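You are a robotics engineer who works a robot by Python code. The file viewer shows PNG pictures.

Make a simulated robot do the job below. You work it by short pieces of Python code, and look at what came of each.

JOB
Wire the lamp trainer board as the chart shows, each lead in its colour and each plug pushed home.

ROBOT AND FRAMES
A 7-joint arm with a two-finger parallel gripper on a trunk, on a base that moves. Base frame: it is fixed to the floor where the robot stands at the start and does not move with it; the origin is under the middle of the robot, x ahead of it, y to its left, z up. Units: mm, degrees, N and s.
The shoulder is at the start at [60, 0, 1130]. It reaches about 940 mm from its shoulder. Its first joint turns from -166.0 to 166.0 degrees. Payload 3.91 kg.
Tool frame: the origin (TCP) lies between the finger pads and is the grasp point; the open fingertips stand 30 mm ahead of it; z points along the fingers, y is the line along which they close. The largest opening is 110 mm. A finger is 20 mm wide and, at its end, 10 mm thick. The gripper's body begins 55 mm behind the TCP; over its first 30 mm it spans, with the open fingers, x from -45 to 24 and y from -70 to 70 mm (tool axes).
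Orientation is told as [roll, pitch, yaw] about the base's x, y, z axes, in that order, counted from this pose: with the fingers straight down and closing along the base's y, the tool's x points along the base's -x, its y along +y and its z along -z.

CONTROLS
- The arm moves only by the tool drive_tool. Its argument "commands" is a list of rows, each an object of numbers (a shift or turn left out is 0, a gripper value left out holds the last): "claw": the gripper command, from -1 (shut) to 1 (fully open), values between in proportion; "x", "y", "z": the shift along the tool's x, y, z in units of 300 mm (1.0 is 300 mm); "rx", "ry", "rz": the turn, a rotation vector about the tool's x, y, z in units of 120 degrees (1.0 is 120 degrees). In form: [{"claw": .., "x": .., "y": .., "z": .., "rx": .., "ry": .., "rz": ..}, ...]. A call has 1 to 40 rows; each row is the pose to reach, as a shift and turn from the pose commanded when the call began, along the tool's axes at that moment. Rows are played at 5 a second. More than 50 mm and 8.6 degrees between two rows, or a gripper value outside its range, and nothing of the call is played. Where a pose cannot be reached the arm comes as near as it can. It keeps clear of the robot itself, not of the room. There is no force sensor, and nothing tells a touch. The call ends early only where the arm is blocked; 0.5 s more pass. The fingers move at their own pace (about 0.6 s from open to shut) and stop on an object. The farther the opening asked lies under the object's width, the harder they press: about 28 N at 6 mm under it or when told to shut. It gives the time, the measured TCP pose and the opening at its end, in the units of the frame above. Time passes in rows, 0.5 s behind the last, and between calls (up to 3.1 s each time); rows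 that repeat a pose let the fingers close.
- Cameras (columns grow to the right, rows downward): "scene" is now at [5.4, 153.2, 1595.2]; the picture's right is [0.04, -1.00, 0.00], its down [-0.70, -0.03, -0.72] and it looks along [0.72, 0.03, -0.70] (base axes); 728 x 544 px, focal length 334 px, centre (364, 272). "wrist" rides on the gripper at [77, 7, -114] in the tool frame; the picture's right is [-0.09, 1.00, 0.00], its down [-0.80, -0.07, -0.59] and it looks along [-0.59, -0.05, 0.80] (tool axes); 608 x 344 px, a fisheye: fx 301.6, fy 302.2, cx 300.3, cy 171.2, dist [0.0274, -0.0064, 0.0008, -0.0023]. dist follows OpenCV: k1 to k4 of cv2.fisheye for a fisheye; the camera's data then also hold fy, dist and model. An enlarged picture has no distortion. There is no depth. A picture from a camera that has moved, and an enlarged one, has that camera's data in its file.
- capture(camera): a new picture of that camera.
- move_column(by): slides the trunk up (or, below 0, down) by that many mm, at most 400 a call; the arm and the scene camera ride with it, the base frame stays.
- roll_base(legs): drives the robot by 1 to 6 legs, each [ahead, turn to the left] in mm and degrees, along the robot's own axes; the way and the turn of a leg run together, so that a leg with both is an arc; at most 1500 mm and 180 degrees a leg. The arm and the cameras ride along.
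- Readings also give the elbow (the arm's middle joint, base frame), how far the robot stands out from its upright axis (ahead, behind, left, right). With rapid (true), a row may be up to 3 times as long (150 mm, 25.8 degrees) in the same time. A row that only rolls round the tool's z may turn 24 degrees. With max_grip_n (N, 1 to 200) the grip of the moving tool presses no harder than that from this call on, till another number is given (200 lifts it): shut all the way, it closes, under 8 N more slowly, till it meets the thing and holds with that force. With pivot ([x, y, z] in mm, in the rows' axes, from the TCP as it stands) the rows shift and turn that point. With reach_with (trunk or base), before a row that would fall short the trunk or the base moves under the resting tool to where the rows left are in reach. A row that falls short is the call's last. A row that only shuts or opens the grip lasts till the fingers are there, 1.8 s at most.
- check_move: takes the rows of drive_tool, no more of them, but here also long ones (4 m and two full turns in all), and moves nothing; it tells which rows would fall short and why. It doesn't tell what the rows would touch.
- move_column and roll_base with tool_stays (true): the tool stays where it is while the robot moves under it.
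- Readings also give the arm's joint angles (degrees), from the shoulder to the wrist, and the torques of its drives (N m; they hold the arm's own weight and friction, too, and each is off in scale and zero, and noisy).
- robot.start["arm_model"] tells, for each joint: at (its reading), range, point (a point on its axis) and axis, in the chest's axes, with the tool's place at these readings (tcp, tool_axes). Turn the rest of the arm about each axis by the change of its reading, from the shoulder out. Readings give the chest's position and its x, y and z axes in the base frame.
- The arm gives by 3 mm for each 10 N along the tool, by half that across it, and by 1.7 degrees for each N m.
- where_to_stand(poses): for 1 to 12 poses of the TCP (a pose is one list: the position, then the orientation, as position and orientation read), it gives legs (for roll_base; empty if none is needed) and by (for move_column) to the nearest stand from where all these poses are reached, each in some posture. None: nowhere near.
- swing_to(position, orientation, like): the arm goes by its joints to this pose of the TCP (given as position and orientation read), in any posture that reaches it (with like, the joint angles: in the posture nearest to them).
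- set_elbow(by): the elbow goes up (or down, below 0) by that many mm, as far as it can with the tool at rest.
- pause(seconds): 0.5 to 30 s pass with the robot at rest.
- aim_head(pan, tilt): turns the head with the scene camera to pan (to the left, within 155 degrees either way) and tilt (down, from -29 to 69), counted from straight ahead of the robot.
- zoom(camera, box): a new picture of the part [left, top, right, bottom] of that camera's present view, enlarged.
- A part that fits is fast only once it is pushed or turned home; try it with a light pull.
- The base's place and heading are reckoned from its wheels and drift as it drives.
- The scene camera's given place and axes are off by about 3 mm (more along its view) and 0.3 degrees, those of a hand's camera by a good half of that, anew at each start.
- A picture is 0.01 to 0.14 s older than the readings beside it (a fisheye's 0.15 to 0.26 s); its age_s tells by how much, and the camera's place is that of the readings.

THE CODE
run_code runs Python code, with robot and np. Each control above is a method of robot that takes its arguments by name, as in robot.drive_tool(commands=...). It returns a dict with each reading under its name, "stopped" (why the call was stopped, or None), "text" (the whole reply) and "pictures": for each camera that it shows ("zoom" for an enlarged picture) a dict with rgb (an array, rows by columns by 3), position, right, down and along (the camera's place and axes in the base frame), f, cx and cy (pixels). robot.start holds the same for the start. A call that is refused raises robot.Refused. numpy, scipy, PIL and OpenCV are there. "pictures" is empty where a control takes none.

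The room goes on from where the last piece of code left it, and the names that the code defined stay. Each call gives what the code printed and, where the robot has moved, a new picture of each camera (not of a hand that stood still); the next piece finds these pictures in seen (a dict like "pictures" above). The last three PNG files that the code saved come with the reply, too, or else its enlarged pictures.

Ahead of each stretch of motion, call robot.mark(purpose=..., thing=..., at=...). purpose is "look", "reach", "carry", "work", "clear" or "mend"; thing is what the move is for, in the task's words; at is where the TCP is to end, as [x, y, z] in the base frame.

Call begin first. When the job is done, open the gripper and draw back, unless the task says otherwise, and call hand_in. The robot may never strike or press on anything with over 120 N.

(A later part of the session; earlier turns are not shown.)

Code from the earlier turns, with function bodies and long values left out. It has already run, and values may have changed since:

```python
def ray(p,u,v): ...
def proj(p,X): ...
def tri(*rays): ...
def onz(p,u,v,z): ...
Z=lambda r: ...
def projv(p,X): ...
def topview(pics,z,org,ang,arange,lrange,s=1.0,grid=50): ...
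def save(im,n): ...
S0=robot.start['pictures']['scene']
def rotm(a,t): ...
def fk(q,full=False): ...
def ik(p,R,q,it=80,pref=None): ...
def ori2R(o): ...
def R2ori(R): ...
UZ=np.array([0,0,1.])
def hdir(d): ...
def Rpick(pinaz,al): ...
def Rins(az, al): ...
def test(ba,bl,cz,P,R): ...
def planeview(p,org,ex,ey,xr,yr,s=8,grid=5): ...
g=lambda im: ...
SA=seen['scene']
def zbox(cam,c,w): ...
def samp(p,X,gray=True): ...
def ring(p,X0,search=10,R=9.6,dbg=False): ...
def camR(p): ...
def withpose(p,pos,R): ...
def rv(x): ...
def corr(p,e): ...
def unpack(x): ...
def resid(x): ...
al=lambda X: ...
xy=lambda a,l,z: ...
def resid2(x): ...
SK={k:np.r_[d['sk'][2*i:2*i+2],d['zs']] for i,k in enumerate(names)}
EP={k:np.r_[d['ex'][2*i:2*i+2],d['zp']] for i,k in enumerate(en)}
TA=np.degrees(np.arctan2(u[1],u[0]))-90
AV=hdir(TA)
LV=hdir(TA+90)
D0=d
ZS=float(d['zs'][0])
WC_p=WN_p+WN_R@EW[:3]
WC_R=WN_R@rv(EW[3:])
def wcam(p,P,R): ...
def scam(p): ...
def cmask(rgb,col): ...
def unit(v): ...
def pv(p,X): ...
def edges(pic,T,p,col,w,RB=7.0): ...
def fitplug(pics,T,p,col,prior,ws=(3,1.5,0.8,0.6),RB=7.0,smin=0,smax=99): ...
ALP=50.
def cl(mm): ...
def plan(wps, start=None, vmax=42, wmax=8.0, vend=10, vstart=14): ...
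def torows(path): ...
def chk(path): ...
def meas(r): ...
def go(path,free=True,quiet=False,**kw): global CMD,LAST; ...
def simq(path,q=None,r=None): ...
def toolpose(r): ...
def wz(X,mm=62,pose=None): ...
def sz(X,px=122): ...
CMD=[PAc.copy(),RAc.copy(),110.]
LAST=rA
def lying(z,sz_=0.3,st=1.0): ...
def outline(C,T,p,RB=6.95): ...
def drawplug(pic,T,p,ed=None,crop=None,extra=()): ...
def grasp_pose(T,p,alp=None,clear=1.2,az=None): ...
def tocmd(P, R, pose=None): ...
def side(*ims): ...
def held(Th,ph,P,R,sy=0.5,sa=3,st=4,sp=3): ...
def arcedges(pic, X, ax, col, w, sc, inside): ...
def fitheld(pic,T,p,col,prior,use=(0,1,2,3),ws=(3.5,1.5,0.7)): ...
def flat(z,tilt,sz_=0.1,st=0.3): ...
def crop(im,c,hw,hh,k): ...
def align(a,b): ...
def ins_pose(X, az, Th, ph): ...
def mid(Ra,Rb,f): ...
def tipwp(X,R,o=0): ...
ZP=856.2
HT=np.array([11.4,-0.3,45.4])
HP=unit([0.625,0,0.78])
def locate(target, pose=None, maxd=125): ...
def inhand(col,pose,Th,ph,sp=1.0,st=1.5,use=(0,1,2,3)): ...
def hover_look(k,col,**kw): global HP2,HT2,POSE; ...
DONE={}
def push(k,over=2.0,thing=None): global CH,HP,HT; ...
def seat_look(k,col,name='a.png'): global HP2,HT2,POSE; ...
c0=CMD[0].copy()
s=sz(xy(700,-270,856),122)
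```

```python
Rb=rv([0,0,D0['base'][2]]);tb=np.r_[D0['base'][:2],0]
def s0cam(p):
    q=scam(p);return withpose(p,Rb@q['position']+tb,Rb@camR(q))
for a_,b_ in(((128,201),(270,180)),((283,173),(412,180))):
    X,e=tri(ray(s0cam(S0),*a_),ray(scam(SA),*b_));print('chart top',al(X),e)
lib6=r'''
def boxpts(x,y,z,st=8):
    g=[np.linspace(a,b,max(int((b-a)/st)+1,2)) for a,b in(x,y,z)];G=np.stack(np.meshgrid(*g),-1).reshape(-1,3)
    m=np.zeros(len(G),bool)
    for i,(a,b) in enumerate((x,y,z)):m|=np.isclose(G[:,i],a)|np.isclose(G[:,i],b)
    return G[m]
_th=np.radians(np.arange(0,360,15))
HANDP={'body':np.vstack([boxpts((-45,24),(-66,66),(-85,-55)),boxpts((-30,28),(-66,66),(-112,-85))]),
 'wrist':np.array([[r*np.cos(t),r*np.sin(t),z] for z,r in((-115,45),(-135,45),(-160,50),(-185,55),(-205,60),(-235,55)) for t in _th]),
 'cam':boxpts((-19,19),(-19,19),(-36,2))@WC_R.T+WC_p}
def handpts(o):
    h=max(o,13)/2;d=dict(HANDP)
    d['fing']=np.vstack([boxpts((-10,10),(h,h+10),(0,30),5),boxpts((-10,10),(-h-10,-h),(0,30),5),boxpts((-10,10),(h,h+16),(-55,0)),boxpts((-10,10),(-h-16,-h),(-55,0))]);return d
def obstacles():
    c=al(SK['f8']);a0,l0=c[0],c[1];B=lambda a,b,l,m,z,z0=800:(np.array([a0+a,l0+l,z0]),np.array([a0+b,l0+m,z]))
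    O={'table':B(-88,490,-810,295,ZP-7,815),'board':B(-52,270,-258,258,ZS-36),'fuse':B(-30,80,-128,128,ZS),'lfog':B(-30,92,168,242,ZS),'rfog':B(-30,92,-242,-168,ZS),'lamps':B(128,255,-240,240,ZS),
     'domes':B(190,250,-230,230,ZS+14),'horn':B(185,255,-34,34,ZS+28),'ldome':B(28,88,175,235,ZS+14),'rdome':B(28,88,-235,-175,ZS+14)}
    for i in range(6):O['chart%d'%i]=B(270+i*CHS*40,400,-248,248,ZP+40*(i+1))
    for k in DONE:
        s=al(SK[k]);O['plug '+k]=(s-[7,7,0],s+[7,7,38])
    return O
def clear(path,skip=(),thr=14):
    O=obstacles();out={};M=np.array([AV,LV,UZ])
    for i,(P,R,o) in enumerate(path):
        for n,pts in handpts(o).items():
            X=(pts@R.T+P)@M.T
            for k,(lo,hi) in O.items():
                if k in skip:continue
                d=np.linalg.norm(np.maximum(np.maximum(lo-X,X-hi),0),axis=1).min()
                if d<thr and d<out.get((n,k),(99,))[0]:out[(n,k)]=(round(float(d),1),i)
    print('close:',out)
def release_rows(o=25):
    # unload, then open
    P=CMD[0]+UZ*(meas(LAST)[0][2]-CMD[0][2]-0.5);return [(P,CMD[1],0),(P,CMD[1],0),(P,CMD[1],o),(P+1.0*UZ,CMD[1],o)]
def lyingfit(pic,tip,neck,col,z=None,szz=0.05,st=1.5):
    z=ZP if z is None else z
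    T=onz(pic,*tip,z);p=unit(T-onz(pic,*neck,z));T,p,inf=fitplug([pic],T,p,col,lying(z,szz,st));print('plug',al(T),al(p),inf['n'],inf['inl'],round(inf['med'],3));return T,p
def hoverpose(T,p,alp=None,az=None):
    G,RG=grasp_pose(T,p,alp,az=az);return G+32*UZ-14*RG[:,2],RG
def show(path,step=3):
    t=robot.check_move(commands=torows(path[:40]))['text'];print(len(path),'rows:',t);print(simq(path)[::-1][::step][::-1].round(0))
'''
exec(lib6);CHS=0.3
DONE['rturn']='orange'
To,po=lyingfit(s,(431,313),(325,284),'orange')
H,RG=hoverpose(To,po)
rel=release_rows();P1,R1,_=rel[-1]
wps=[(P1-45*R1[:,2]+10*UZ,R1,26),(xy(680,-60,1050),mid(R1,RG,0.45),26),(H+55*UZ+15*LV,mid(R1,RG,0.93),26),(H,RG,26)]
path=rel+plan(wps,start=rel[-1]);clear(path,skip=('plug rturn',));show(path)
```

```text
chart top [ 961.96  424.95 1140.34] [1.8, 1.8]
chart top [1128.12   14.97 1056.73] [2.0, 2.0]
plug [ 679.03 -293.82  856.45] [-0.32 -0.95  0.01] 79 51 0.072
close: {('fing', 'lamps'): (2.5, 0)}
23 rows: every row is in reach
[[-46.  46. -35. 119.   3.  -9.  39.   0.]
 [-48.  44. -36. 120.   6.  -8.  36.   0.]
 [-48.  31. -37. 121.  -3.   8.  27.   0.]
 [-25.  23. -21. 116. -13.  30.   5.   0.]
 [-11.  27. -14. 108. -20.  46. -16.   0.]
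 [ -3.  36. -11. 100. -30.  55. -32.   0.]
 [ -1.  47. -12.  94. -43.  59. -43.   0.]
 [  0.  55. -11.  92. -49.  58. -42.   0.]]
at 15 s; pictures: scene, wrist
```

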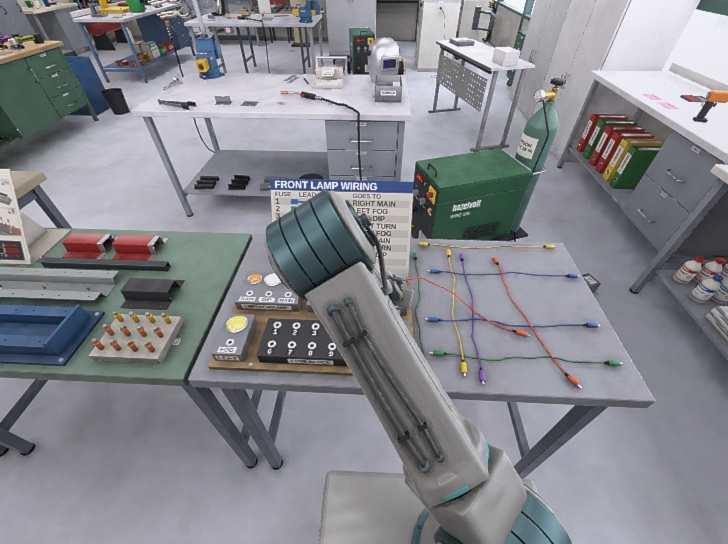

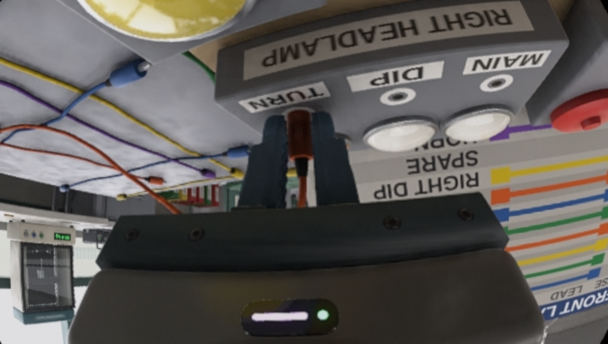

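```python
lib7=r'''
def release(k,col,back=45,up=10,o=25,fin=None):
    DONE[k]=col;rel=release_rows(o);P1,R1,_=rel[-1];E=P1-back*R1[:,2]+up*UZ
    robot.mark(purpose='clear',thing=col+' plug in '+k,at=E.round().tolist())
    go(rel[1:]+plan([(E,R1,fin or o+1)],start=rel[-1],vend=30))
    pose=locate(k,maxd=130);w=wz(SK[k]+18*UZ,72,pose)
    T,p,inf=fitplug([w],SK[k]-9.5*UZ,-UZ,col,lambda T,p:np.r_[(T-SK[k])[:2]/0.3,np.degrees(p[:2])/3])
    print('seated: face - socket',al(T-9.5*p-SK[k]),'tilt',np.degrees(al(p)[:2]),inf['n'],inf['inl'])
    save(side(drawplug(w,SK[k]-9.5*UZ,-UZ)),'a.png')
def reach(path,thing,at):
    robot.mark(purpose='reach',thing=thing,at=np.round(at).tolist());return go(path)
def hover_fit(T,p,col,z=None,szz=0.7,st=2):
    global TG,PG,WH
    z=ZP if z is None else z
    w=wz(T-22*p,66);WH=w
    T,p,inf=fitplug([w],T,p,col,lying(z,szz,st),ws=(6,3,1.5,0.8,0.6));print('hover fit',al(T),al(p),inf['n'],inf['inl'],round(inf['med'],3));TG,PG=T,p
    save(drawplug(w,T,p,inf['ed'][0]),'a.png');return inf
def grasp(col,alp=None,az=None,o=26,clear_=1.2):
    global HT,HP
    T,p=TG,PG;G,RG=grasp_pose(T,p,alp,clear_,az);Gc,RGc=tocmd(G,RG)
    r=go(plan([(Gc+6*UZ,RGc,o),(Gc,RGc,o)],vmax=30,vend=6)+[(Gc,RGc,0)])
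    Th,ph=RG.T@(T-G),RG.T@p
    if az is not None:
        m=Th-22.5*ph;ph[1]=0;ph=unit(ph);Th=m+22.5*ph
    Th[1]=-0.3
    HT,HP,w,inf=inhand(col,toolpose(r),Th,ph,sp=1.0,st=1.5)
    P,R=toolpose(r);save(drawplug(w,P+R@HT,R@HP,inf['ed'][0]),'a.png')
'''
exec(lib7);CHS=0.45
release('rturn','orange')
s=sz(To,122);save(s['rgb'],'b.png')
T,p,inf=fitplug([s],To,po,'orange',lying(ZP,0.05,1.5));print(al(T),al(p),inf['n'],inf['inl'])
```

```text
t 16.6 at [707.    82.49 976.2 ] err [-0.98 -0.36 -0.89] rot [ 0.16 -0.18  0.09] open 25.9 q [-53.8, 38.2, -41.6, 124.2, 2.5, -5.9, 39.0] chest z 1130.2
rings [('rdip', np.float64(9.41), 60), ('rmain', np.float64(9.42), 60)] fix [1.13 1.56 0.94] [-0.    0.02  0.02] rms 0.64
seated: face - socket [ 1.06 -0.42 -1.8 ] tilt [-5.78  1.76] 79 77
[ 679.15 -293.85  856.41] [-0.32 -0.95  0.01] 79 58
at 17 s; pictures: scene, wrist, a.png, b.png
```

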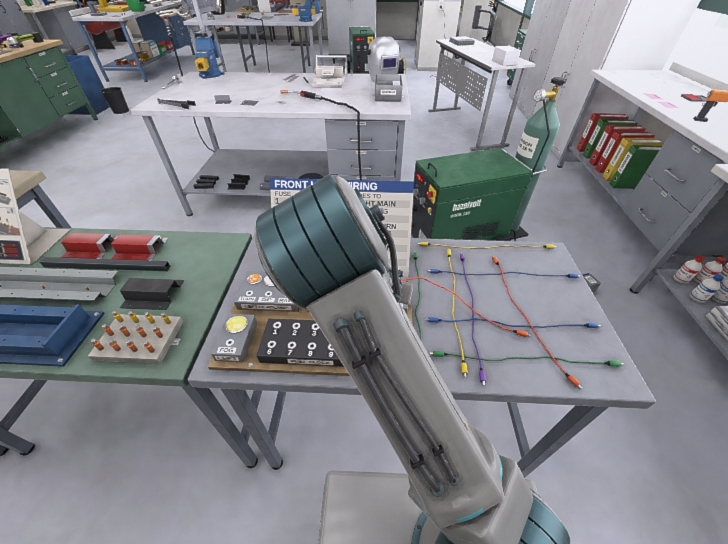

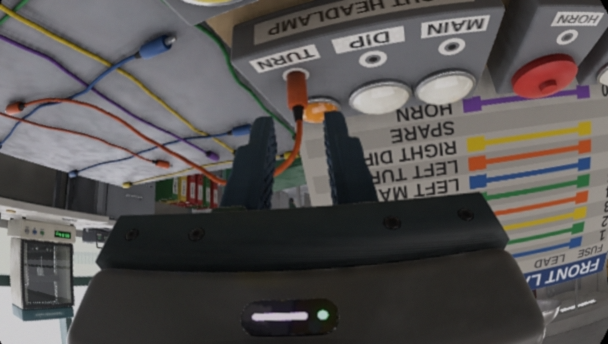

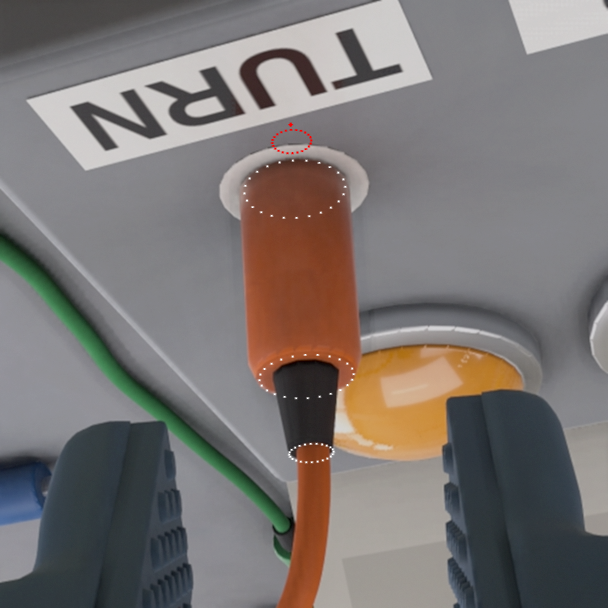

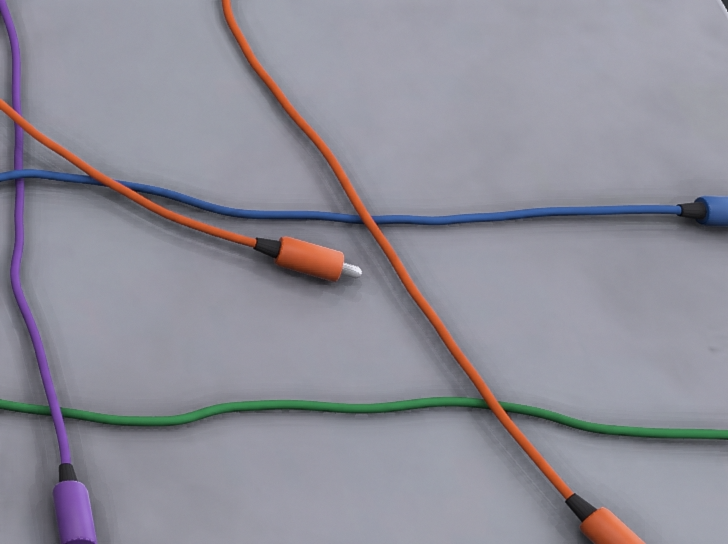

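```python
To,po=T,p
H,RG=hoverpose(To,po);R1=CMD[1]
wps=[(xy(670,10,1045),mid(R1,RG,0.25),26),(H+65*UZ+25*LV,mid(R1,RG,0.9),26),(H,RG,26)]
path=plan(wps);clear(path)
r=reach(path,'orange lead, second plug',grasp_pose(To,po)[0])
inf=hover_fit(To,po,'orange')
```

```text
close: {}
t 20.7 at [ 694.49 -243.12  918.8 ] err [-1.42  0.69  0.46] rot [-0.1  -0.3  -0.11] open 25.9 q [-8.8, 56.7, -24.1, 93.4, -37.8, 51.3, -48.5] chest z 1130.2
hover fit [ 677.24 -294.9   854.84] [-0.31 -0.95 -0.01] 79 79 0.019
at 21 s; pictures: scene, wrist, a.png
```

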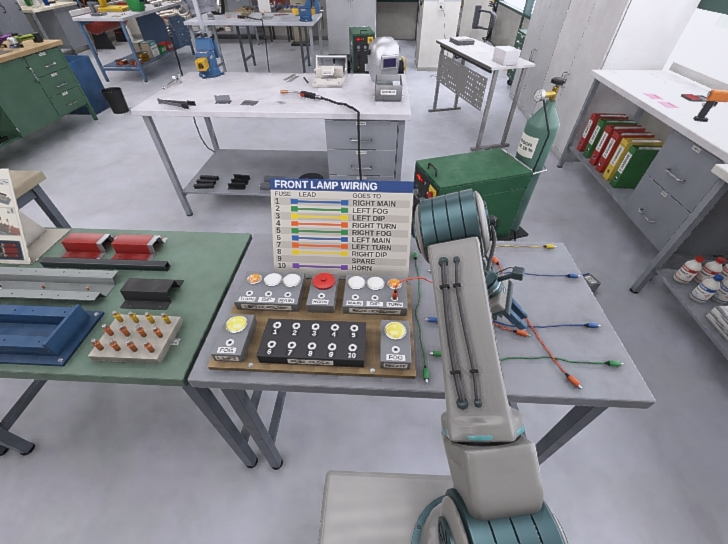

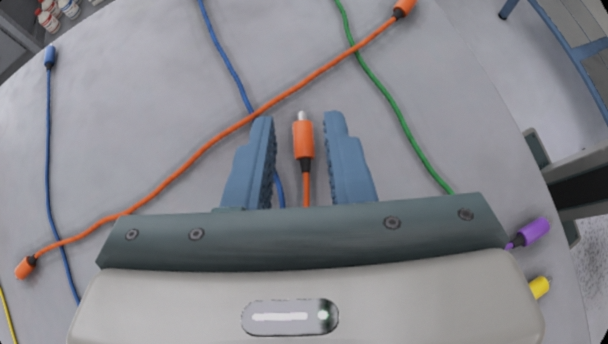

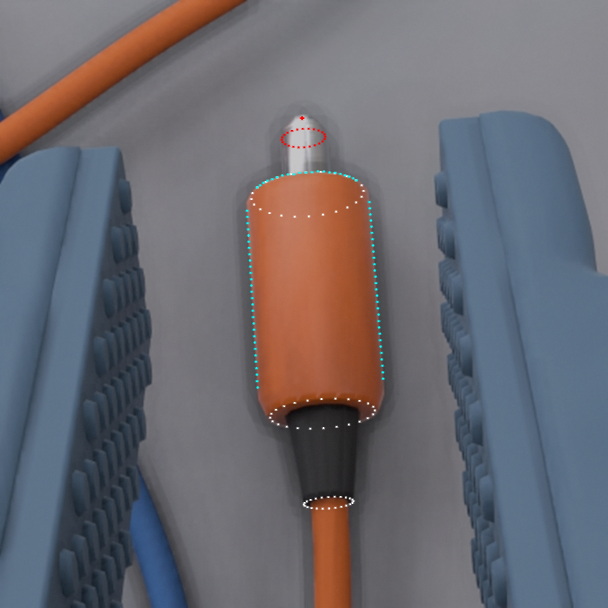

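```python
grasp('orange',o=24)
lib8=r'''
def carry_path(k,az,via=(),lift=55,f0=0.1,hs=45,vmax=38,wmax=7.5):
    # via: (tip point, share of the turn)
    S=SK[k];tip0=CMD[0]+CMD[1]@HT;Ph,Rh=ins_pose(S+8*UZ,az,HT,HP)
    w=[tipwp(tip0+lift*UZ,mid(CMD[1],Rh,f0))] if lift else []
    w+=[tipwp(X,mid(CMD[1],Rh,f)) for X,f in via]+[tipwp(S+hs*UZ,Rh),(Ph,Rh,0)]
    return plan(w,vmax=vmax,wmax=wmax)
def carry(path,k,col,**kw):
    robot.mark(purpose='carry',thing=col+' lead to '+LABEL[k],at=path[-1][0].round().tolist());go(path);hover_look(k,col,**kw)
LABEL={'rturn':'RIGHT TURN','rdip':'RIGHT DIP','rmain':'RIGHT MAIN','horn':'HORN','lturn':'LEFT TURN','ldip':'LEFT DIP','lmain':'LEFT MAIN','lfog':'LEFT FOG','rfog':'RIGHT FOG',**{'f%d'%i:'fuse %d'%i for i in range(1,11)}}
'''
exec(lib8)
path=carry_path('f4',25,via=[(xy(640,-90,985),0.55),(xy(640,120,985),0.95)]);clear(path);show(path)
```

```text
t 22.7 at [ 692.07 -255.36  877.3 ] err [0.6  0.11 1.51] rot [-0.2   0.03  0.14] open 12.9 q [-7.6, 61.8, -24.0, 92.1, -38.6, 48.1, -46.7] chest z 1130.2
in hand [ 9.92 -0.14 45.7 ] [0.63 0.01 0.77] moved [-0.81  0.16 -0.19] [0.06, -0.05, 0.01, 0.0] [11, 11, 11, 29]
close: {('fing', 'table'): (12.9, 0)}
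20 rows: every row is in reach
[[ -3.  54. -20.  94. -39.  49. -48.   0.]
 [  4.  36. -10. 103. -30.  46. -48.   0.]
 [  5.  23.  -2. 116. -17.  39. -41.   0.]
 [  4.  16.   6. 128.  -1.  21. -36.   0.]
 [  9.  16.  26. 137.  19.  -5. -33.   0.]
 [-16.  24.  15. 132.  30. -17. -30.   0.]
 [-16.  33.  16. 132.  24. -26. -23.   0.]]
at 23 s; pictures: scene, wrist, a.png
```

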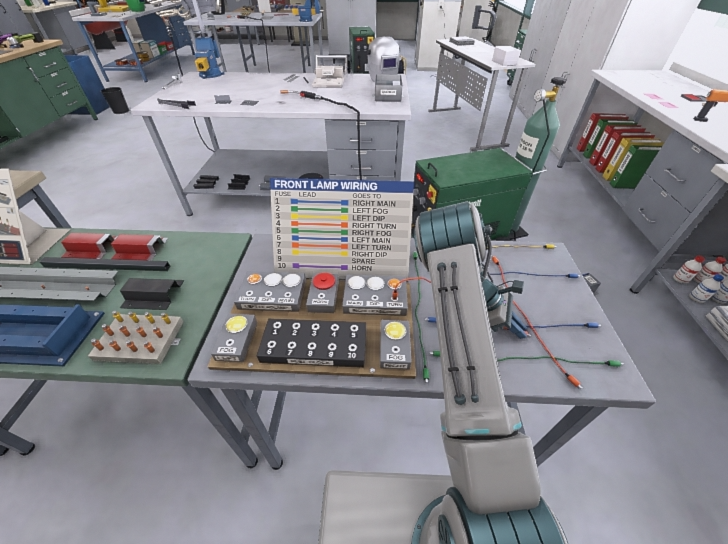

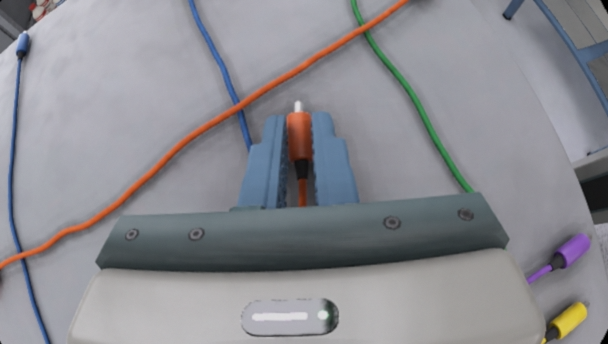

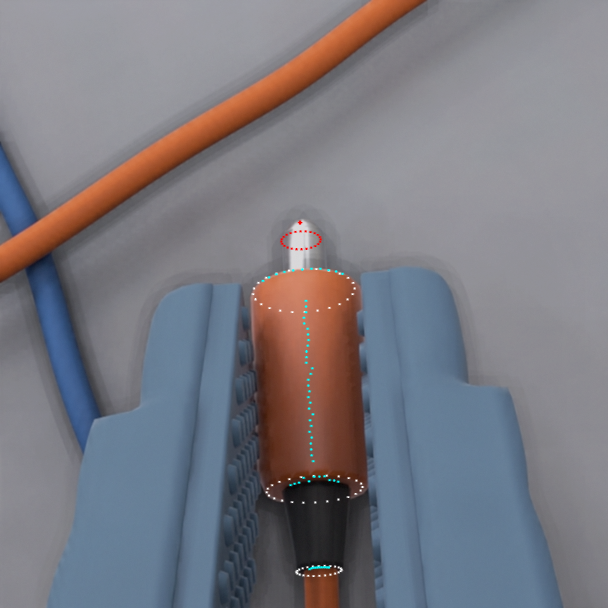

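```python
carry(path,'f4','orange')
```

```text
t 27.2 at [628.85 214.9  948.2 ] err [-1.88 -1.2  -0.25] rot [-0.21  0.08  0.11] open 12.8 q [-7.3, 34.6, 26.0, 132.3, 31.9, -28.3, -34.6] chest z 1130.2
rings [('f4', np.float64(9.61), 60), ('f5', np.float64(9.57), 60), ('f3', np.float64(9.6), 60), ('f9', np.float64(9.56), 60), ('f8', np.float64(9.59), 60), ('f2', np.float64(9.58), 60), ('rmain', np.float64(9.57), 60), ('f7', np.float64(9.58), 60)] fix [ 2.98  0.51 -0.63] [0.   0.06 0.  ] rms 0.62
in hand [ 9.83 -0.44 45.53] [ 0.63 -0.01  0.77] moved [-0.09 -0.3  -0.17] [-0.02, 0.02, -0.01, 0.0] [11, 11, 11, 12]
tip - socket [ 1.08 -1.08  7.23] tilt [ 0.05 -0.89]
at 27 s; pictures: scene, wrist, a.png
```

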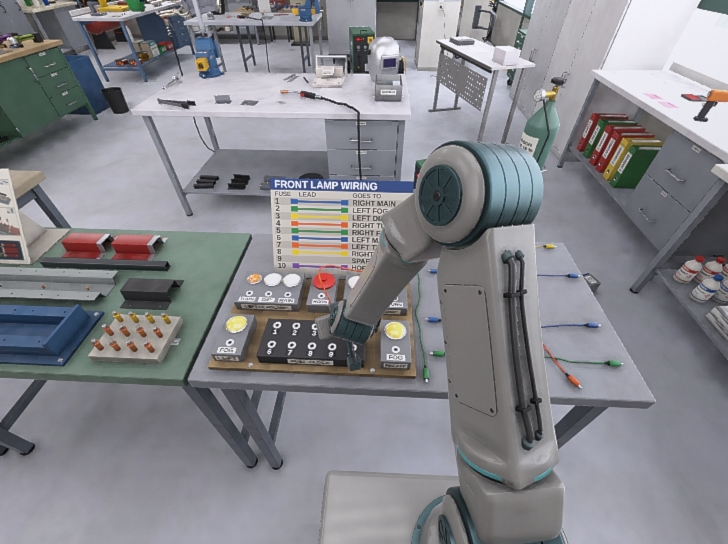

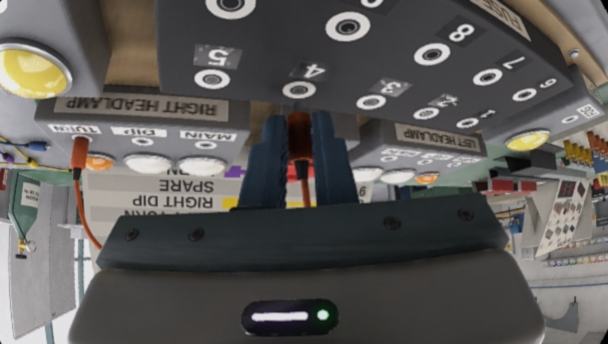

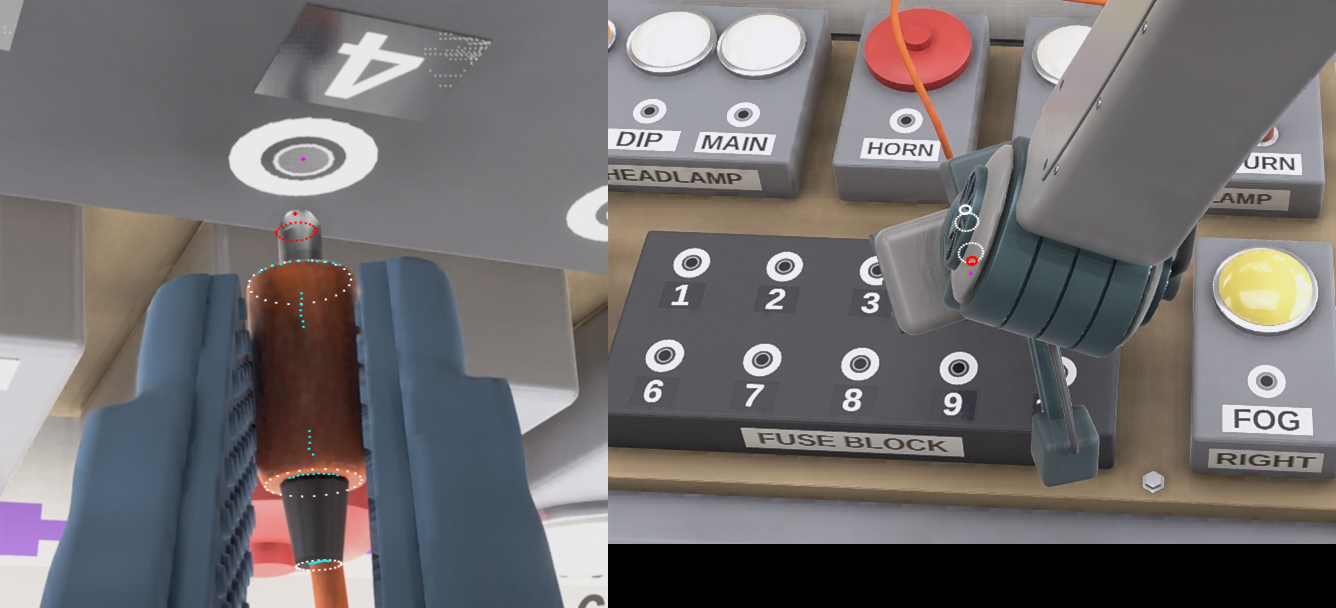

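```python
lib9=r'''
def held(Th,ph,P,R,sy=0.5,sa=3,st=4,sp=3):
    def f(T,p):
        t,q=R.T@(T-P),R.T@p;m=t-22*q;m0=Th-22*ph
        return np.array([(m[1]+0.1)/0.08,np.degrees(q[1])/0.25,np.degrees(np.cross(ph,q)[1])/st,(m-m0)[0]/sp,(m-m0)[2]/sp])
    return f
def push(k,col,over=10.5):
    global HT,HP,CH
    P,R=POSE;T=P+R@HT2;d=SK[k]-T;HT,HP=HT2,HP2
    Rn=align(R@HP,-UZ);Rc=Rn@CMD[1] if np.degrees(np.arccos(-(R@HP)[2]))>1.2 else CMD[1]
    base=CMD[0]+CMD[1]@HT+d-Rc@HT;CH=base-9.5*UZ
    h0=min(3.5,-d[2]-0.5)
    hs=[h0,1.0,-2.5,-7,-12,-9.5-over*0.65,-9.5-over]
    robot.mark(purpose='work',thing=col+' plug into '+LABEL[k],at=CH.round().tolist())
    go([(base+h*UZ,Rc,0) for h in hs],free=False);seat_look(k,col)
def grasp_pose(T,p,alp=None,clear=1.2,az=None):
    alp=ALP if alp is None else alp
    az=np.degrees(np.arctan2(p[1],p[0])) if az is None else az
    R=Rpick(az,alp);c=T-22.5*p-(4.3+20*(np.cos(np.radians(alp))-0.643))*hdir(az)-(7-clear)*UZ
    return c-R@np.array([-10,0,30.]),R
def carry_path(k,az,via=(),lift=55,f0=0.1,hs=45,vmax=38,wmax=7.5):
    S=SK[k]+BIAS;tip0=CMD[0]+CMD[1]@HT;Ph,Rh=ins_pose(S+8*UZ,az,HT,HP)
    w=[tipwp(tip0+lift*UZ,mid(CMD[1],Rh,f0))] if lift else []
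    w+=[tipwp(X,mid(CMD[1],Rh,f)) for X,f in via]+[tipwp(S+hs*UZ,Rh),(Ph,Rh,0)]
    return plan(w,vmax=vmax,wmax=wmax)
'''
exec(lib9);BIAS=-1.6*AV
HT2,HP2,w,inf=inhand('orange',POSE,HT,HP)
push('f4','orange')
```

```text
in hand [ 9.9  -0.16 45.41] [ 0.63 -0.    0.77] moved [-0.02 -0.02 -0.29] [-0.01, 0.02, -0.02, 0.15] [11, 11, 11, 12]
t 28.9 at [627.58 215.23 930.7 ] err [-1.74 -1.39  9.61] rot [ 0.39 -1.24 -0.18] open 12.8 q [-6.0, 38.7, 27.8, 132.4, 29.9, -33.5, -33.9] chest z 1129.3
rings [('f5', np.float64(9.61), 60), ('f3', np.float64(9.73), 60), ('f9', np.float64(9.63), 60), ('f8', np.float64(9.65), 60), ('f10', np.float64(9.55), 60), ('f2', np.float64(9.76), 60), ('rmain', np.float64(9.73), 60), ('f7', np.float64(9.72), 60)] fix [ 3.05  1.03 -0.59] [-0.22  0.29  0.07] rms 1.5
in hand [ 9.68 -0.17 45.76] [ 0.64 -0.    0.77] moved [-0.22 -0.01  0.35] [-0.01, 0.02, -0.06, 0.16] [11, 11, 11, 22]
front face - socket [ 0.66  0.33 -0.39] tilt [ 0.87 -0.32] torques [-1.2, -3.27, 1.43, 1.84, 0.33, 3.31, -0.05]
at 29 s; pictures: scene, wrist, a.png
```

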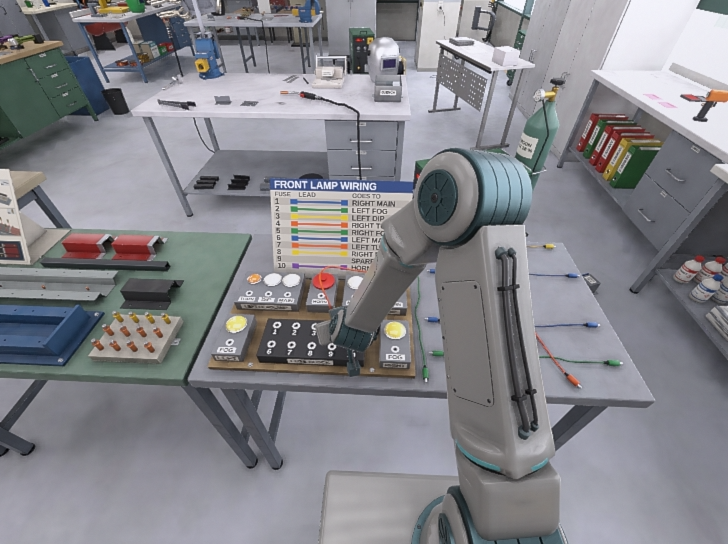

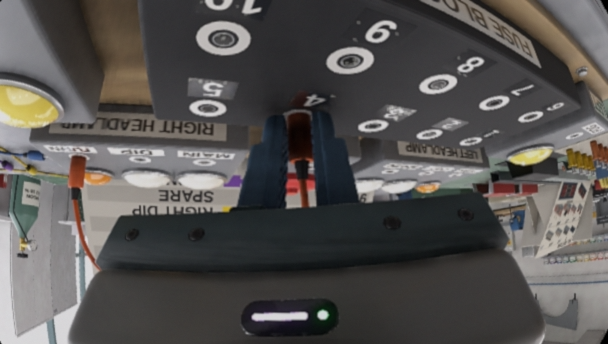

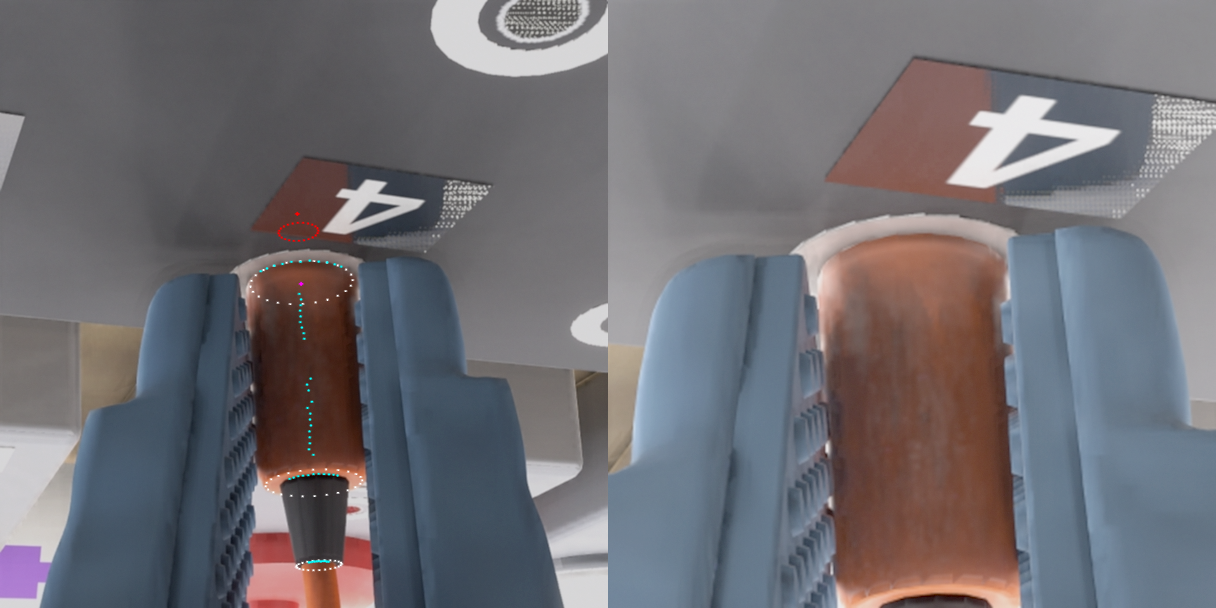

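```python
release('f4','orange')
s=sz(xy(700,200,950),260);save(s['rgb'],'b.png')
```

```text
t 30.9 at [602.21 205.54 977.5 ] err [-1.25  0.76  1.43] rot [-0.21  0.02 -0.18] open 25.6 q [-6.3, 27.8, 27.8, 137.2, 34.4, -26.6, -34.3] chest z 1129.6
rings [('f5', np.float64(9.56), 60), ('f3', np.float64(9.58), 60), ('f9', np.float64(9.54), 60), ('f8', np.float64(9.55), 60), ('f2', np.float64(9.58), 60), ('rmain', np.float64(9.54), 60), ('f7', np.float64(9.55), 60)] fix [ 3.23  0.3  -0.62] [-0.01  0.07 -0.03] rms 0.7
seated: face - socket [-0.16 -0.02 -0.28] tilt [ 0.   -0.36] 79 73
at 31 s; pictures: scene, wrist, a.png, b.png
```

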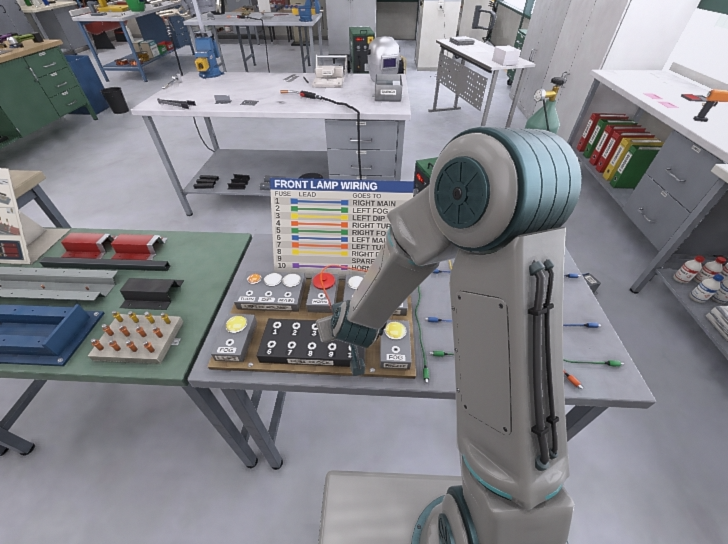

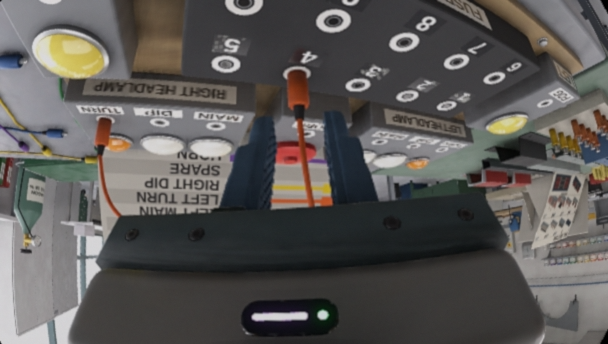

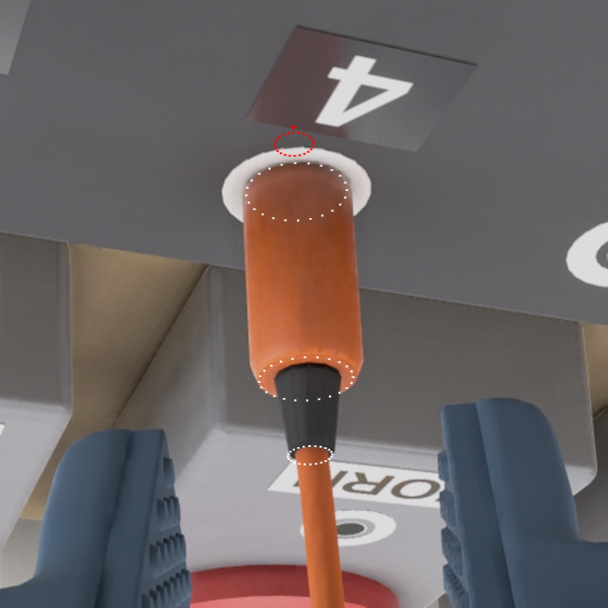

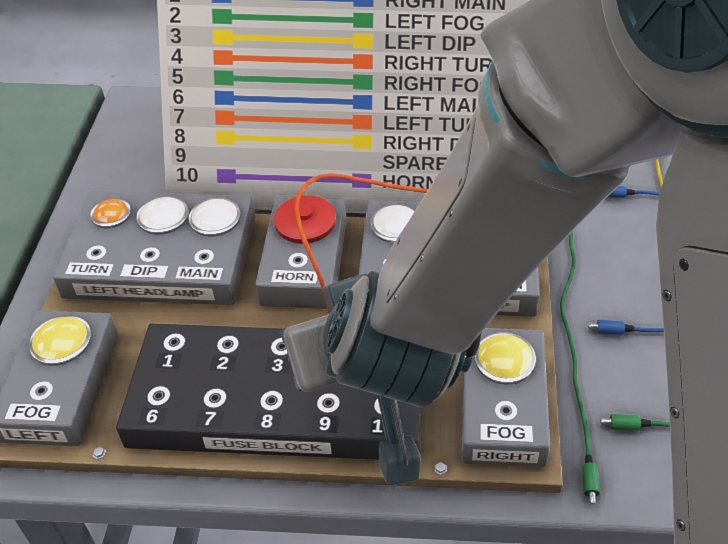

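```python
LEADS={1:('f1','rmain','blue'),2:('f2','lfog','green'),3:('f3','ldip','yellow'),4:('f4','rturn','orange'),5:('f5','rfog','green'),6:('f6','lmain','blue'),7:('f7','lturn','orange'),8:('f8','rdip','yellow'),10:('f10','horn','purple')}
def arch(A,B,L=388):
    from scipy.optimize import brentq
    A=A+36*UZ;B=B+36*UZ;t=np.linspace(0,1,60)[:,None]
    f=lambda h:(1-t)**3*A+3*(1-t)**2*t*(A+h*UZ)+3*(1-t)*t*t*(B+h*UZ)+t**3*B
    h=brentq(lambda h:np.linalg.norm(np.diff(f(h),axis=0),axis=1).sum()-L,1,600);return f(h)
ARC={n:arch(SK[a],SK[b]) for n,(a,b,c) in LEADS.items()}
def bd(X,lo,hi): return np.linalg.norm(np.maximum(np.maximum(np.array(lo)-X,X-np.array(hi)),0),axis=1)
def hcost(k,az,n):
    P,R=ins_pose(SK[k]-9.5*UZ,az,np.array([10.8,0,46.5]),unit([.635,0,.77]));c=0
    A=ARC[n];best=np.zeros(len(A))
    for up in(0,40,80,120):
        X=(A-P-up*UZ)@R;wgt=1 if up==0 else 0.6
        soft=lambda d:np.clip(1-d/18,0,1)
        v=np.maximum.reduce([2*soft(bd(X,(-10,-22,-55),(12,22,45))),soft(bd(X,(-45,-66,-112),(28,66,-55))),3*soft(bd(X,(28,-18,-160),(108,30,-100))),0.7*soft(bd(X,(-40,-40,-240),(40,40,-112)))])
        best=np.maximum(best,wgt*v)
    c=best.sum()
    C=P+R@WC_p+17*UZ
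    for s in LEADS[n][:2]:
        d=(SK[k]-C)[:2];u=np.clip((SK[s]-C)[:2]@d/(d@d),0,1)
        if u<1 and np.linalg.norm(C[:2]+u*d-SK[s][:2])<14 and u>0.45:c+=25
    return c
AZ=list(range(-135,136,15))
HC={(k,az,n):hcost(k,az,n) for m,(a,b,_) in LEADS.items() for k in(a,b) for az in AZ for n in LEADS if n!=m}
def reachable(k,az,sh):
    P,R=ins_pose(SK[k],az,np.array([10.8,0,46.5]),unit([.635,0,.77]));w=al(P-205*R[:,2])-sh;d=np.linalg.norm(w)
    rel=(az-np.degrees(np.arctan2(w[1],w[0]))+180)%360-180
    return 300<d<690 and abs(rel)<135
SHB=np.array([350,0,1130.]);SHA=np.array([200,-20,1130.])
import itertools,functools
def sockbest(k,done):
    return min((sum(HC[k,az,n] for n in done)+abs(az-np.degrees(np.arctan2(al(SK[k])[1],al(SK[k])[0]-300)))*0.03,az) for az in AZ if reachable(k,az,SHB) or reachable(k,az,SHA))
@functools.lru_cache(None)
def lc(m,done): return [sockbest(k,done) for k in LEADS[m][:2]]
res=[]
for perm in itertools.permutations([1,2,3,5,6,7,8,10]):
    done=frozenset([4]);c=0
    for m in perm:
        c+=sum(x[0] for x in lc(m,done));done=done|{m}
    ix={m:i for i,m in enumerate(perm)};b1,b2=sorted((ix[1],ix[6]));y2=max(ix[3],ix[8]);g2=max(ix[2],ix[5])
    viol=(b1<ix[7])+(ix[10]<b1)+(b2<ix[10])+(b2<ix[7])+(y2<b2)+(y2<b1)+(g2<y2)+(g2<ix[10])+(g2<ix[7])
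    res.append((c,viol,perm))
for v in(0,1,2,9):
    for c,viol,perm in sorted(x for x in res if x[1]<=v)[:3]:
        done=frozenset([4]);s=''
        for m in perm:s+=' %d:%s'%(m,[(round(a),b) for a,b in lc(m,done)]);done=done|{m}
        print(round(c),viol,s)
```

```text
77 0  7:[(0, 45), (0, 45)] 1:[(7, 135), (3, -90)] 2:[(10, 45), (0, 60)] 3:[(7, 15), (2, 105)] 10:[(1, 60), (18, 135)] 6:[(3, 15), (8, 135)] 8:[(0, 30), (12, 135)] 5:[(5, 60), (1, -30)]
81 0  2:[(0, 30), (0, 60)] 7:[(0, 45), (1, 75)] 1:[(20, 135), (3, -90)] 3:[(7, 15), (2, 105)] 10:[(1, 60), (18, 135)] 6:[(3, 15), (8, 135)] 8:[(0, 30), (12, 135)] 5:[(5, 60), (1, -30)]
84 0  7:[(0, 45), (0, 45)] 1:[(7, 135), (3, -90)] 2:[(10, 45), (0, 60)] 10:[(1, 60), (18, 135)] 3:[(13, 0), (2, 120)] 6:[(3, 15), (8, 135)] 8:[(0, 30), (12, 135)] 5:[(5, 60), (1, -30)]
58 1  1:[(0, 45), (3, -90)] 2:[(3, 30), (0, 60)] 10:[(1, 60), (15, -75)] 3:[(2, 0), (2, 120)] 7:[(0, 45), (2, -30)] 6:[(3, 15), (8, 135)] 8:[(0, 30), (12, 135)] 5:[(5, 60), (1, -30)]
58 1  1:[(0, 45), (3, -90)] 10:[(1, 60), (15, -75)] 2:[(3, 30), (0, 60)] 3:[(2, 0), (2, 120)] 7:[(0, 45), (2, -30)] 6:[(3, 15), (8, 135)] 8:[(0, 30), (12, 135)] 5:[(5, 60), (1, -30)]
59 1  1:[(0, 45), (3, -90)] 2:[(3, 30), (0, 60)] 3:[(1, 0), (2, 105)] 7:[(0, 45), (2, -30)] 10:[(1, 60), (18, 135)] 6:[(3, 15), (8, 135)] 8:[(0, 30), (12, 135)] 5:[(5, 60), (1, -30)]
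51 2  1:[(0, 45), (3, -90)] 2:[(3, 30), (0, 60)] 10:[(1, 60), (15, -75)] 6:[(0, 45), (3, -60)] 3:[(2, 0), (3, -45)] 7:[(0, 45), (2, -30)] 8:[(0, 30), (12, 135)] 5:[(5, 60), (1, -30)]
51 2  1:[(0, 45), (3, -90)] 10:[(1, 60), (15, -75)] 2:[(3, 30), (0, 60)] 6:[(0, 45), (3, -60)] 3:[(2, 0), (3, -45)] 7:[(0, 45), (2, -30)] 8:[(0, 30), (12, 135)] 5:[(5, 60), (1, -30)]
52 2  1:[(0, 45), (3, -90)] 2:[(3, 30), (0, 60)] 10:[(1, 60), (15, -75)] 6:[(0, 45), (3, -60)] 3:[(2, 0), (3, -45)] 8:[(0, 30), (12, 135)] 7:[(1, 15), (2, -30)] 5:[(5, 60), (1, -30)]
43 5  5:[(1, 45), (1, -30)] 10:[(1, 0), (2, -30)] 1:[(0, 45), (13, 135)] 2:[(3, 30), (0, 60)] 6:[(0, 45), (3, -60)] 3:[(2, 0), (3, -45)] 7:[(0, 45), (2, -30)] 8:[(0, 30), (12, 135)]
44 5  5:[(1, 45), (1, -30)] 10:[(1, 0), (2, -30)] 1:[(0, 45), (13, 135)] 2:[(3, 30), (0, 60)] 6:[(0, 45), (3, -60)] 3:[(2, 0), (3, -45)] 8:[(0, 30), (12, 135)] 7:[(1, 15), (2, -30)]
46 4  1:[(0, 45), (3, -90)] 5:[(1, 45), (1, -30)] 10:[(1, 0), (15, -75)] 2:[(3, 30), (0, 60)] 6:[(0, 45), (3, -60)] 3:[(2, 0), (3, -45)] 7:[(0, 45), (2, -30)] 8:[(0, 30), (12, 135)]
at 31 s; pictures: none, as the robot has not moved
```

```python
lib10=r'''
def archhit(path,leads=None,thr=12):
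    out={}
    for n in (leads or [n for n,(a,b,_) in LEADS.items() if a in DONE and b in DONE]):
        for i,(P,R,o) in enumerate(path):
            X=(ARC[n]-P)@R;h=max(o,13)/2+14
            for nm,lo,hi in(('fing',(-10,-h,-55),(10,h,30)),('body',(-45,-66,-112),(28,66,-55)),('cam',(28,-15,-160),(108,28,-100)),('wrist',(-45,-45,-240),(45,45,-112))):
                if bd(X,lo,hi).min()<thr:out.setdefault((n,nm),[]).append(i)
    print('arches:',{k:(v[0],v[-1]) for k,v in out.items()},'of',len(path))
'''
exec(lib10)
To=EP['otip'].copy();To[2]=ZP;po=unit(EP['otip']-EP['oneck'])
H,RG=hoverpose(To,po);R1=CMD[1]
wps=[(xy(580,150,1020),mid(R1,RG,0.15),26),(xy(585,-250,1010),mid(R1,RG,0.8),26),(H+30*UZ,RG,26),(H,RG,26)]
path=plan(wps);clear(path);archhit(path);show(path)
r=reach(path,'orange lead, first plug',grasp_pose(To,po)[0])
inf=hover_fit(To,po,'orange')
```

```text
close: {}
arches: {} of 18
18 rows: every row is in reach
[[-40.  14. -18. 137.  43.   7. -42.   0.]
 [-32.  17. -31. 130.  22.  32. -38.   0.]
 [-14.  25. -29. 119.   8.  50. -41.   0.]
 [  1.  37. -26. 103.  -5.  65. -43.   0.]
 [ 13.  54. -24.  85. -16.  75. -44.   0.]
 [ 16.  61. -20.  80. -20.  76. -40.   0.]]
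t 35.4 at [ 587.19 -359.67  916.5 ] err [ 1.33 -0.59 -1.84] rot [ 0.09 -0.07 -0.1 ] open 25.6 q [1.1, 71.1, -48.1, 79.2, 6.4, 74.3, -58.5] chest z 1129.7
hover fit [ 534.65 -370.36  856.13] [-0.94 -0.33 -0.  ] 38 19 0.18
at 35 s; pictures: scene, wrist, a.png
```

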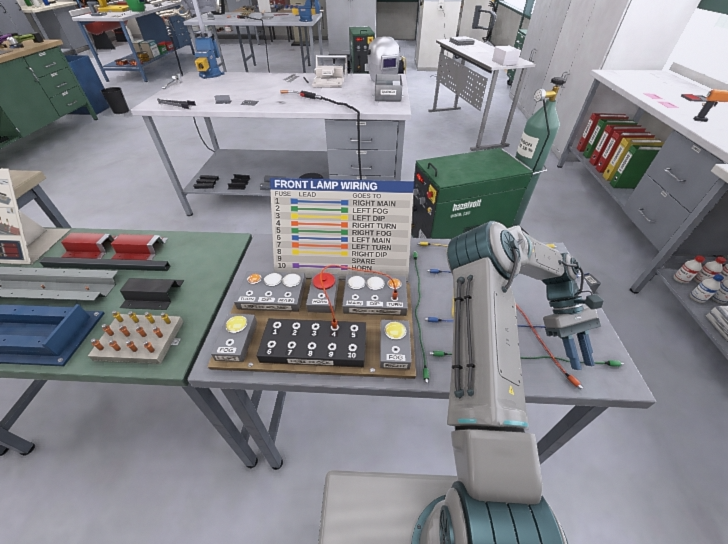

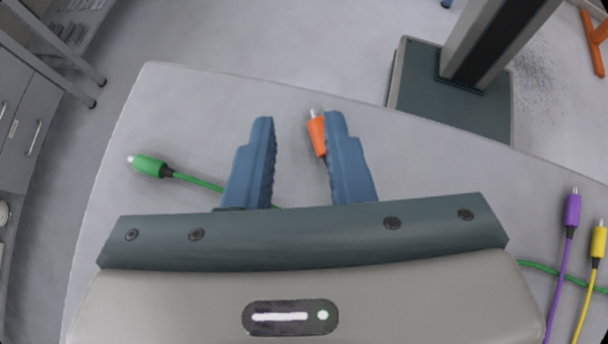

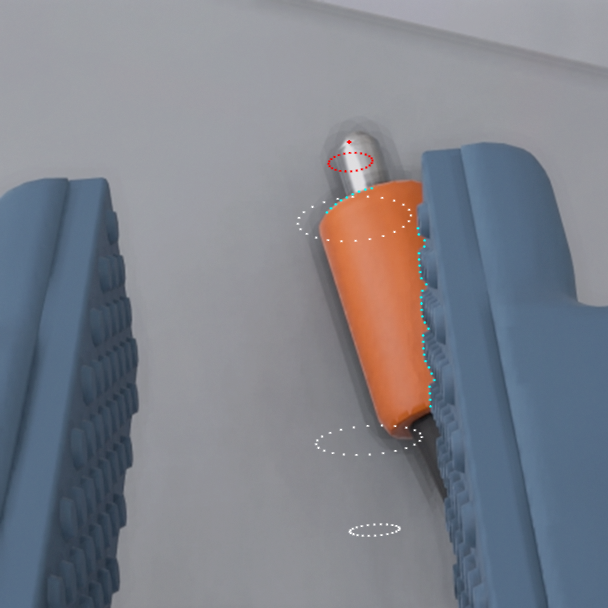

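```python
T=onz(WH,354,134,ZP);p=unit(T-onz(WH,428,425,ZP))
T,p,inf=fitplug([WH],T,p,'orange',lying(ZP-0.7,0.05,1),ws=(1.2,0.6,0.5));print(al(T),al(p),inf['n'],inf['inl'])
s=sz(T-22*p,80);T2,p2,inf2=fitplug([s],T,p,'orange',lying(ZP,0.05,1));print(al(T2),al(p2),inf2['n'],inf2['inl'])
save(side(drawplug(WH,T,p,inf['ed'][0]),drawplug(s,T2,p2,inf2['ed'][0])),'a.png')
```

```text
[ 533.39 -370.32  855.42] [-0.84 -0.53 -0.  ] 50 50
[ 534.14 -368.61  856.27] [-0.86 -0.5   0.  ] 70 33
at 35 s; pictures: a.png
```

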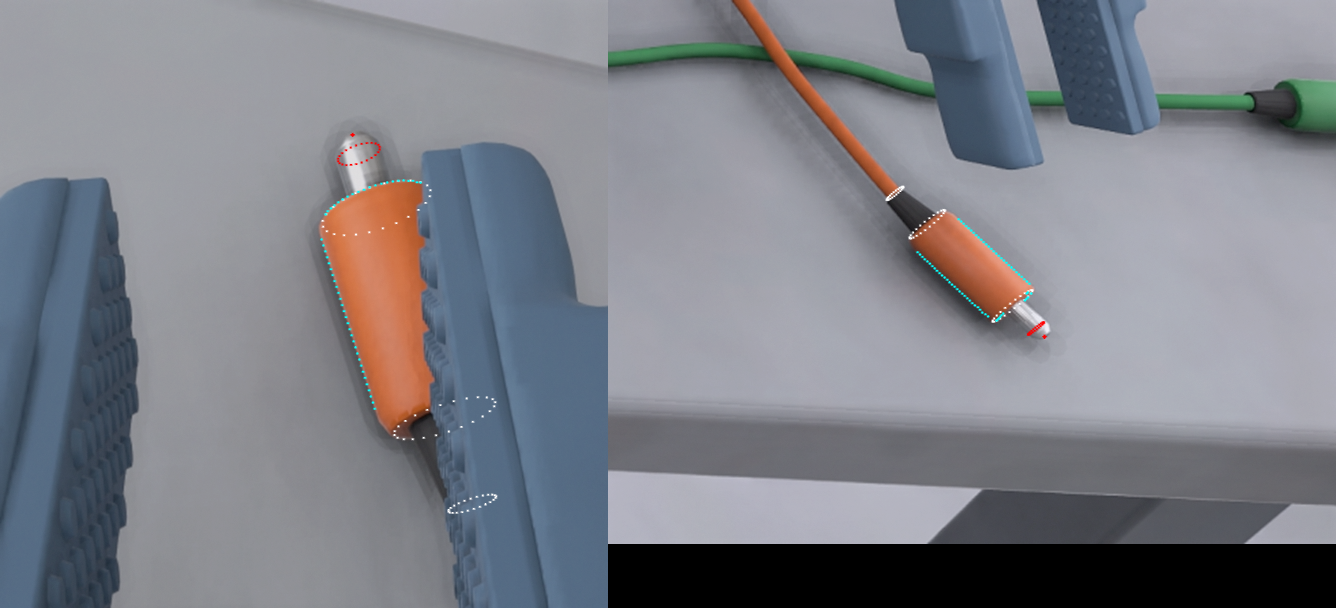

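```python
TG,PG=T,p
grasp('orange')
def Rt_(az,pitch):
    # az: heading of the tool's -x side (table axes); pitch 40 = plug upright, 0 = fingers down, -50 = plug level
    return Rins(TA+az,90-pitch)
a0=np.degrees(np.arctan2(*(-al(CMD[1][:,0]))[1::-1]));print(a0)
P0_=CMD[0]
wps=[(P0_+60*UZ,Rt_(a0-3,-46),0),(xy(575,-310,1130),Rt_(a0-30,-22),0),(xy(560,-230,1275),Rt_(-30,-5),0),(xy(490,-20,1290),Rt_(-60,0),0),(xy(462,200,1230),Rt_(-80,0),0),(xy(462,330,1100),Rt_(-85,5),0)]
path=plan(wps,vmax=38,wmax=7);clear(path);show(path)
```

```text
t 37.2 at [ 568.09 -348.11  876.7 ] err [-0.99 -1.38 -1.23] rot [ 0.18  0.03 -0.05] open 12.6 q [-4.3, 71.4, -46.4, 90.2, 2.8, 58.2, -61.1] chest z 1129.7
in hand [11.04 -0.16 46.14] [0.64 0.   0.77] moved [-0.56  0.14 -0.71] [0.03, 0.01, -0.04, 0.16] [11, 11, 11, 29]
32.38708951862357
close: {}
32 rows: every row is in reach
[[ -1.  63. -42.  92.  -4.  60. -58.   0.]
 [  6.  44. -35.  93.  -5.  70. -51.   0.]
 [ 13.  29. -27.  91.  -1.  80. -40.   0.]
 [ 15.  16. -21.  89.   1.  87. -19.   0.]
 [ 14.   3. -14.  97.   1.  84.   8.   0.]
 [ 10.  -9.  -4. 108.   0.  82.  37.   0.]
 [  4. -15.   8. 114.   2.  82.  67.   0.]
 [ -3. -13.  20. 115.   5.  77.  95.   0.]
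 [-14.  -3.  28. 113.   1.  70. 123.   0.]
 [-34.  12.  20. 110.  -7.  62. 142.   0.]
 [-51.  18.   4. 108.  -5.  58. 143.   0.]]
at 37 s; pictures: scene, wrist, a.png
```

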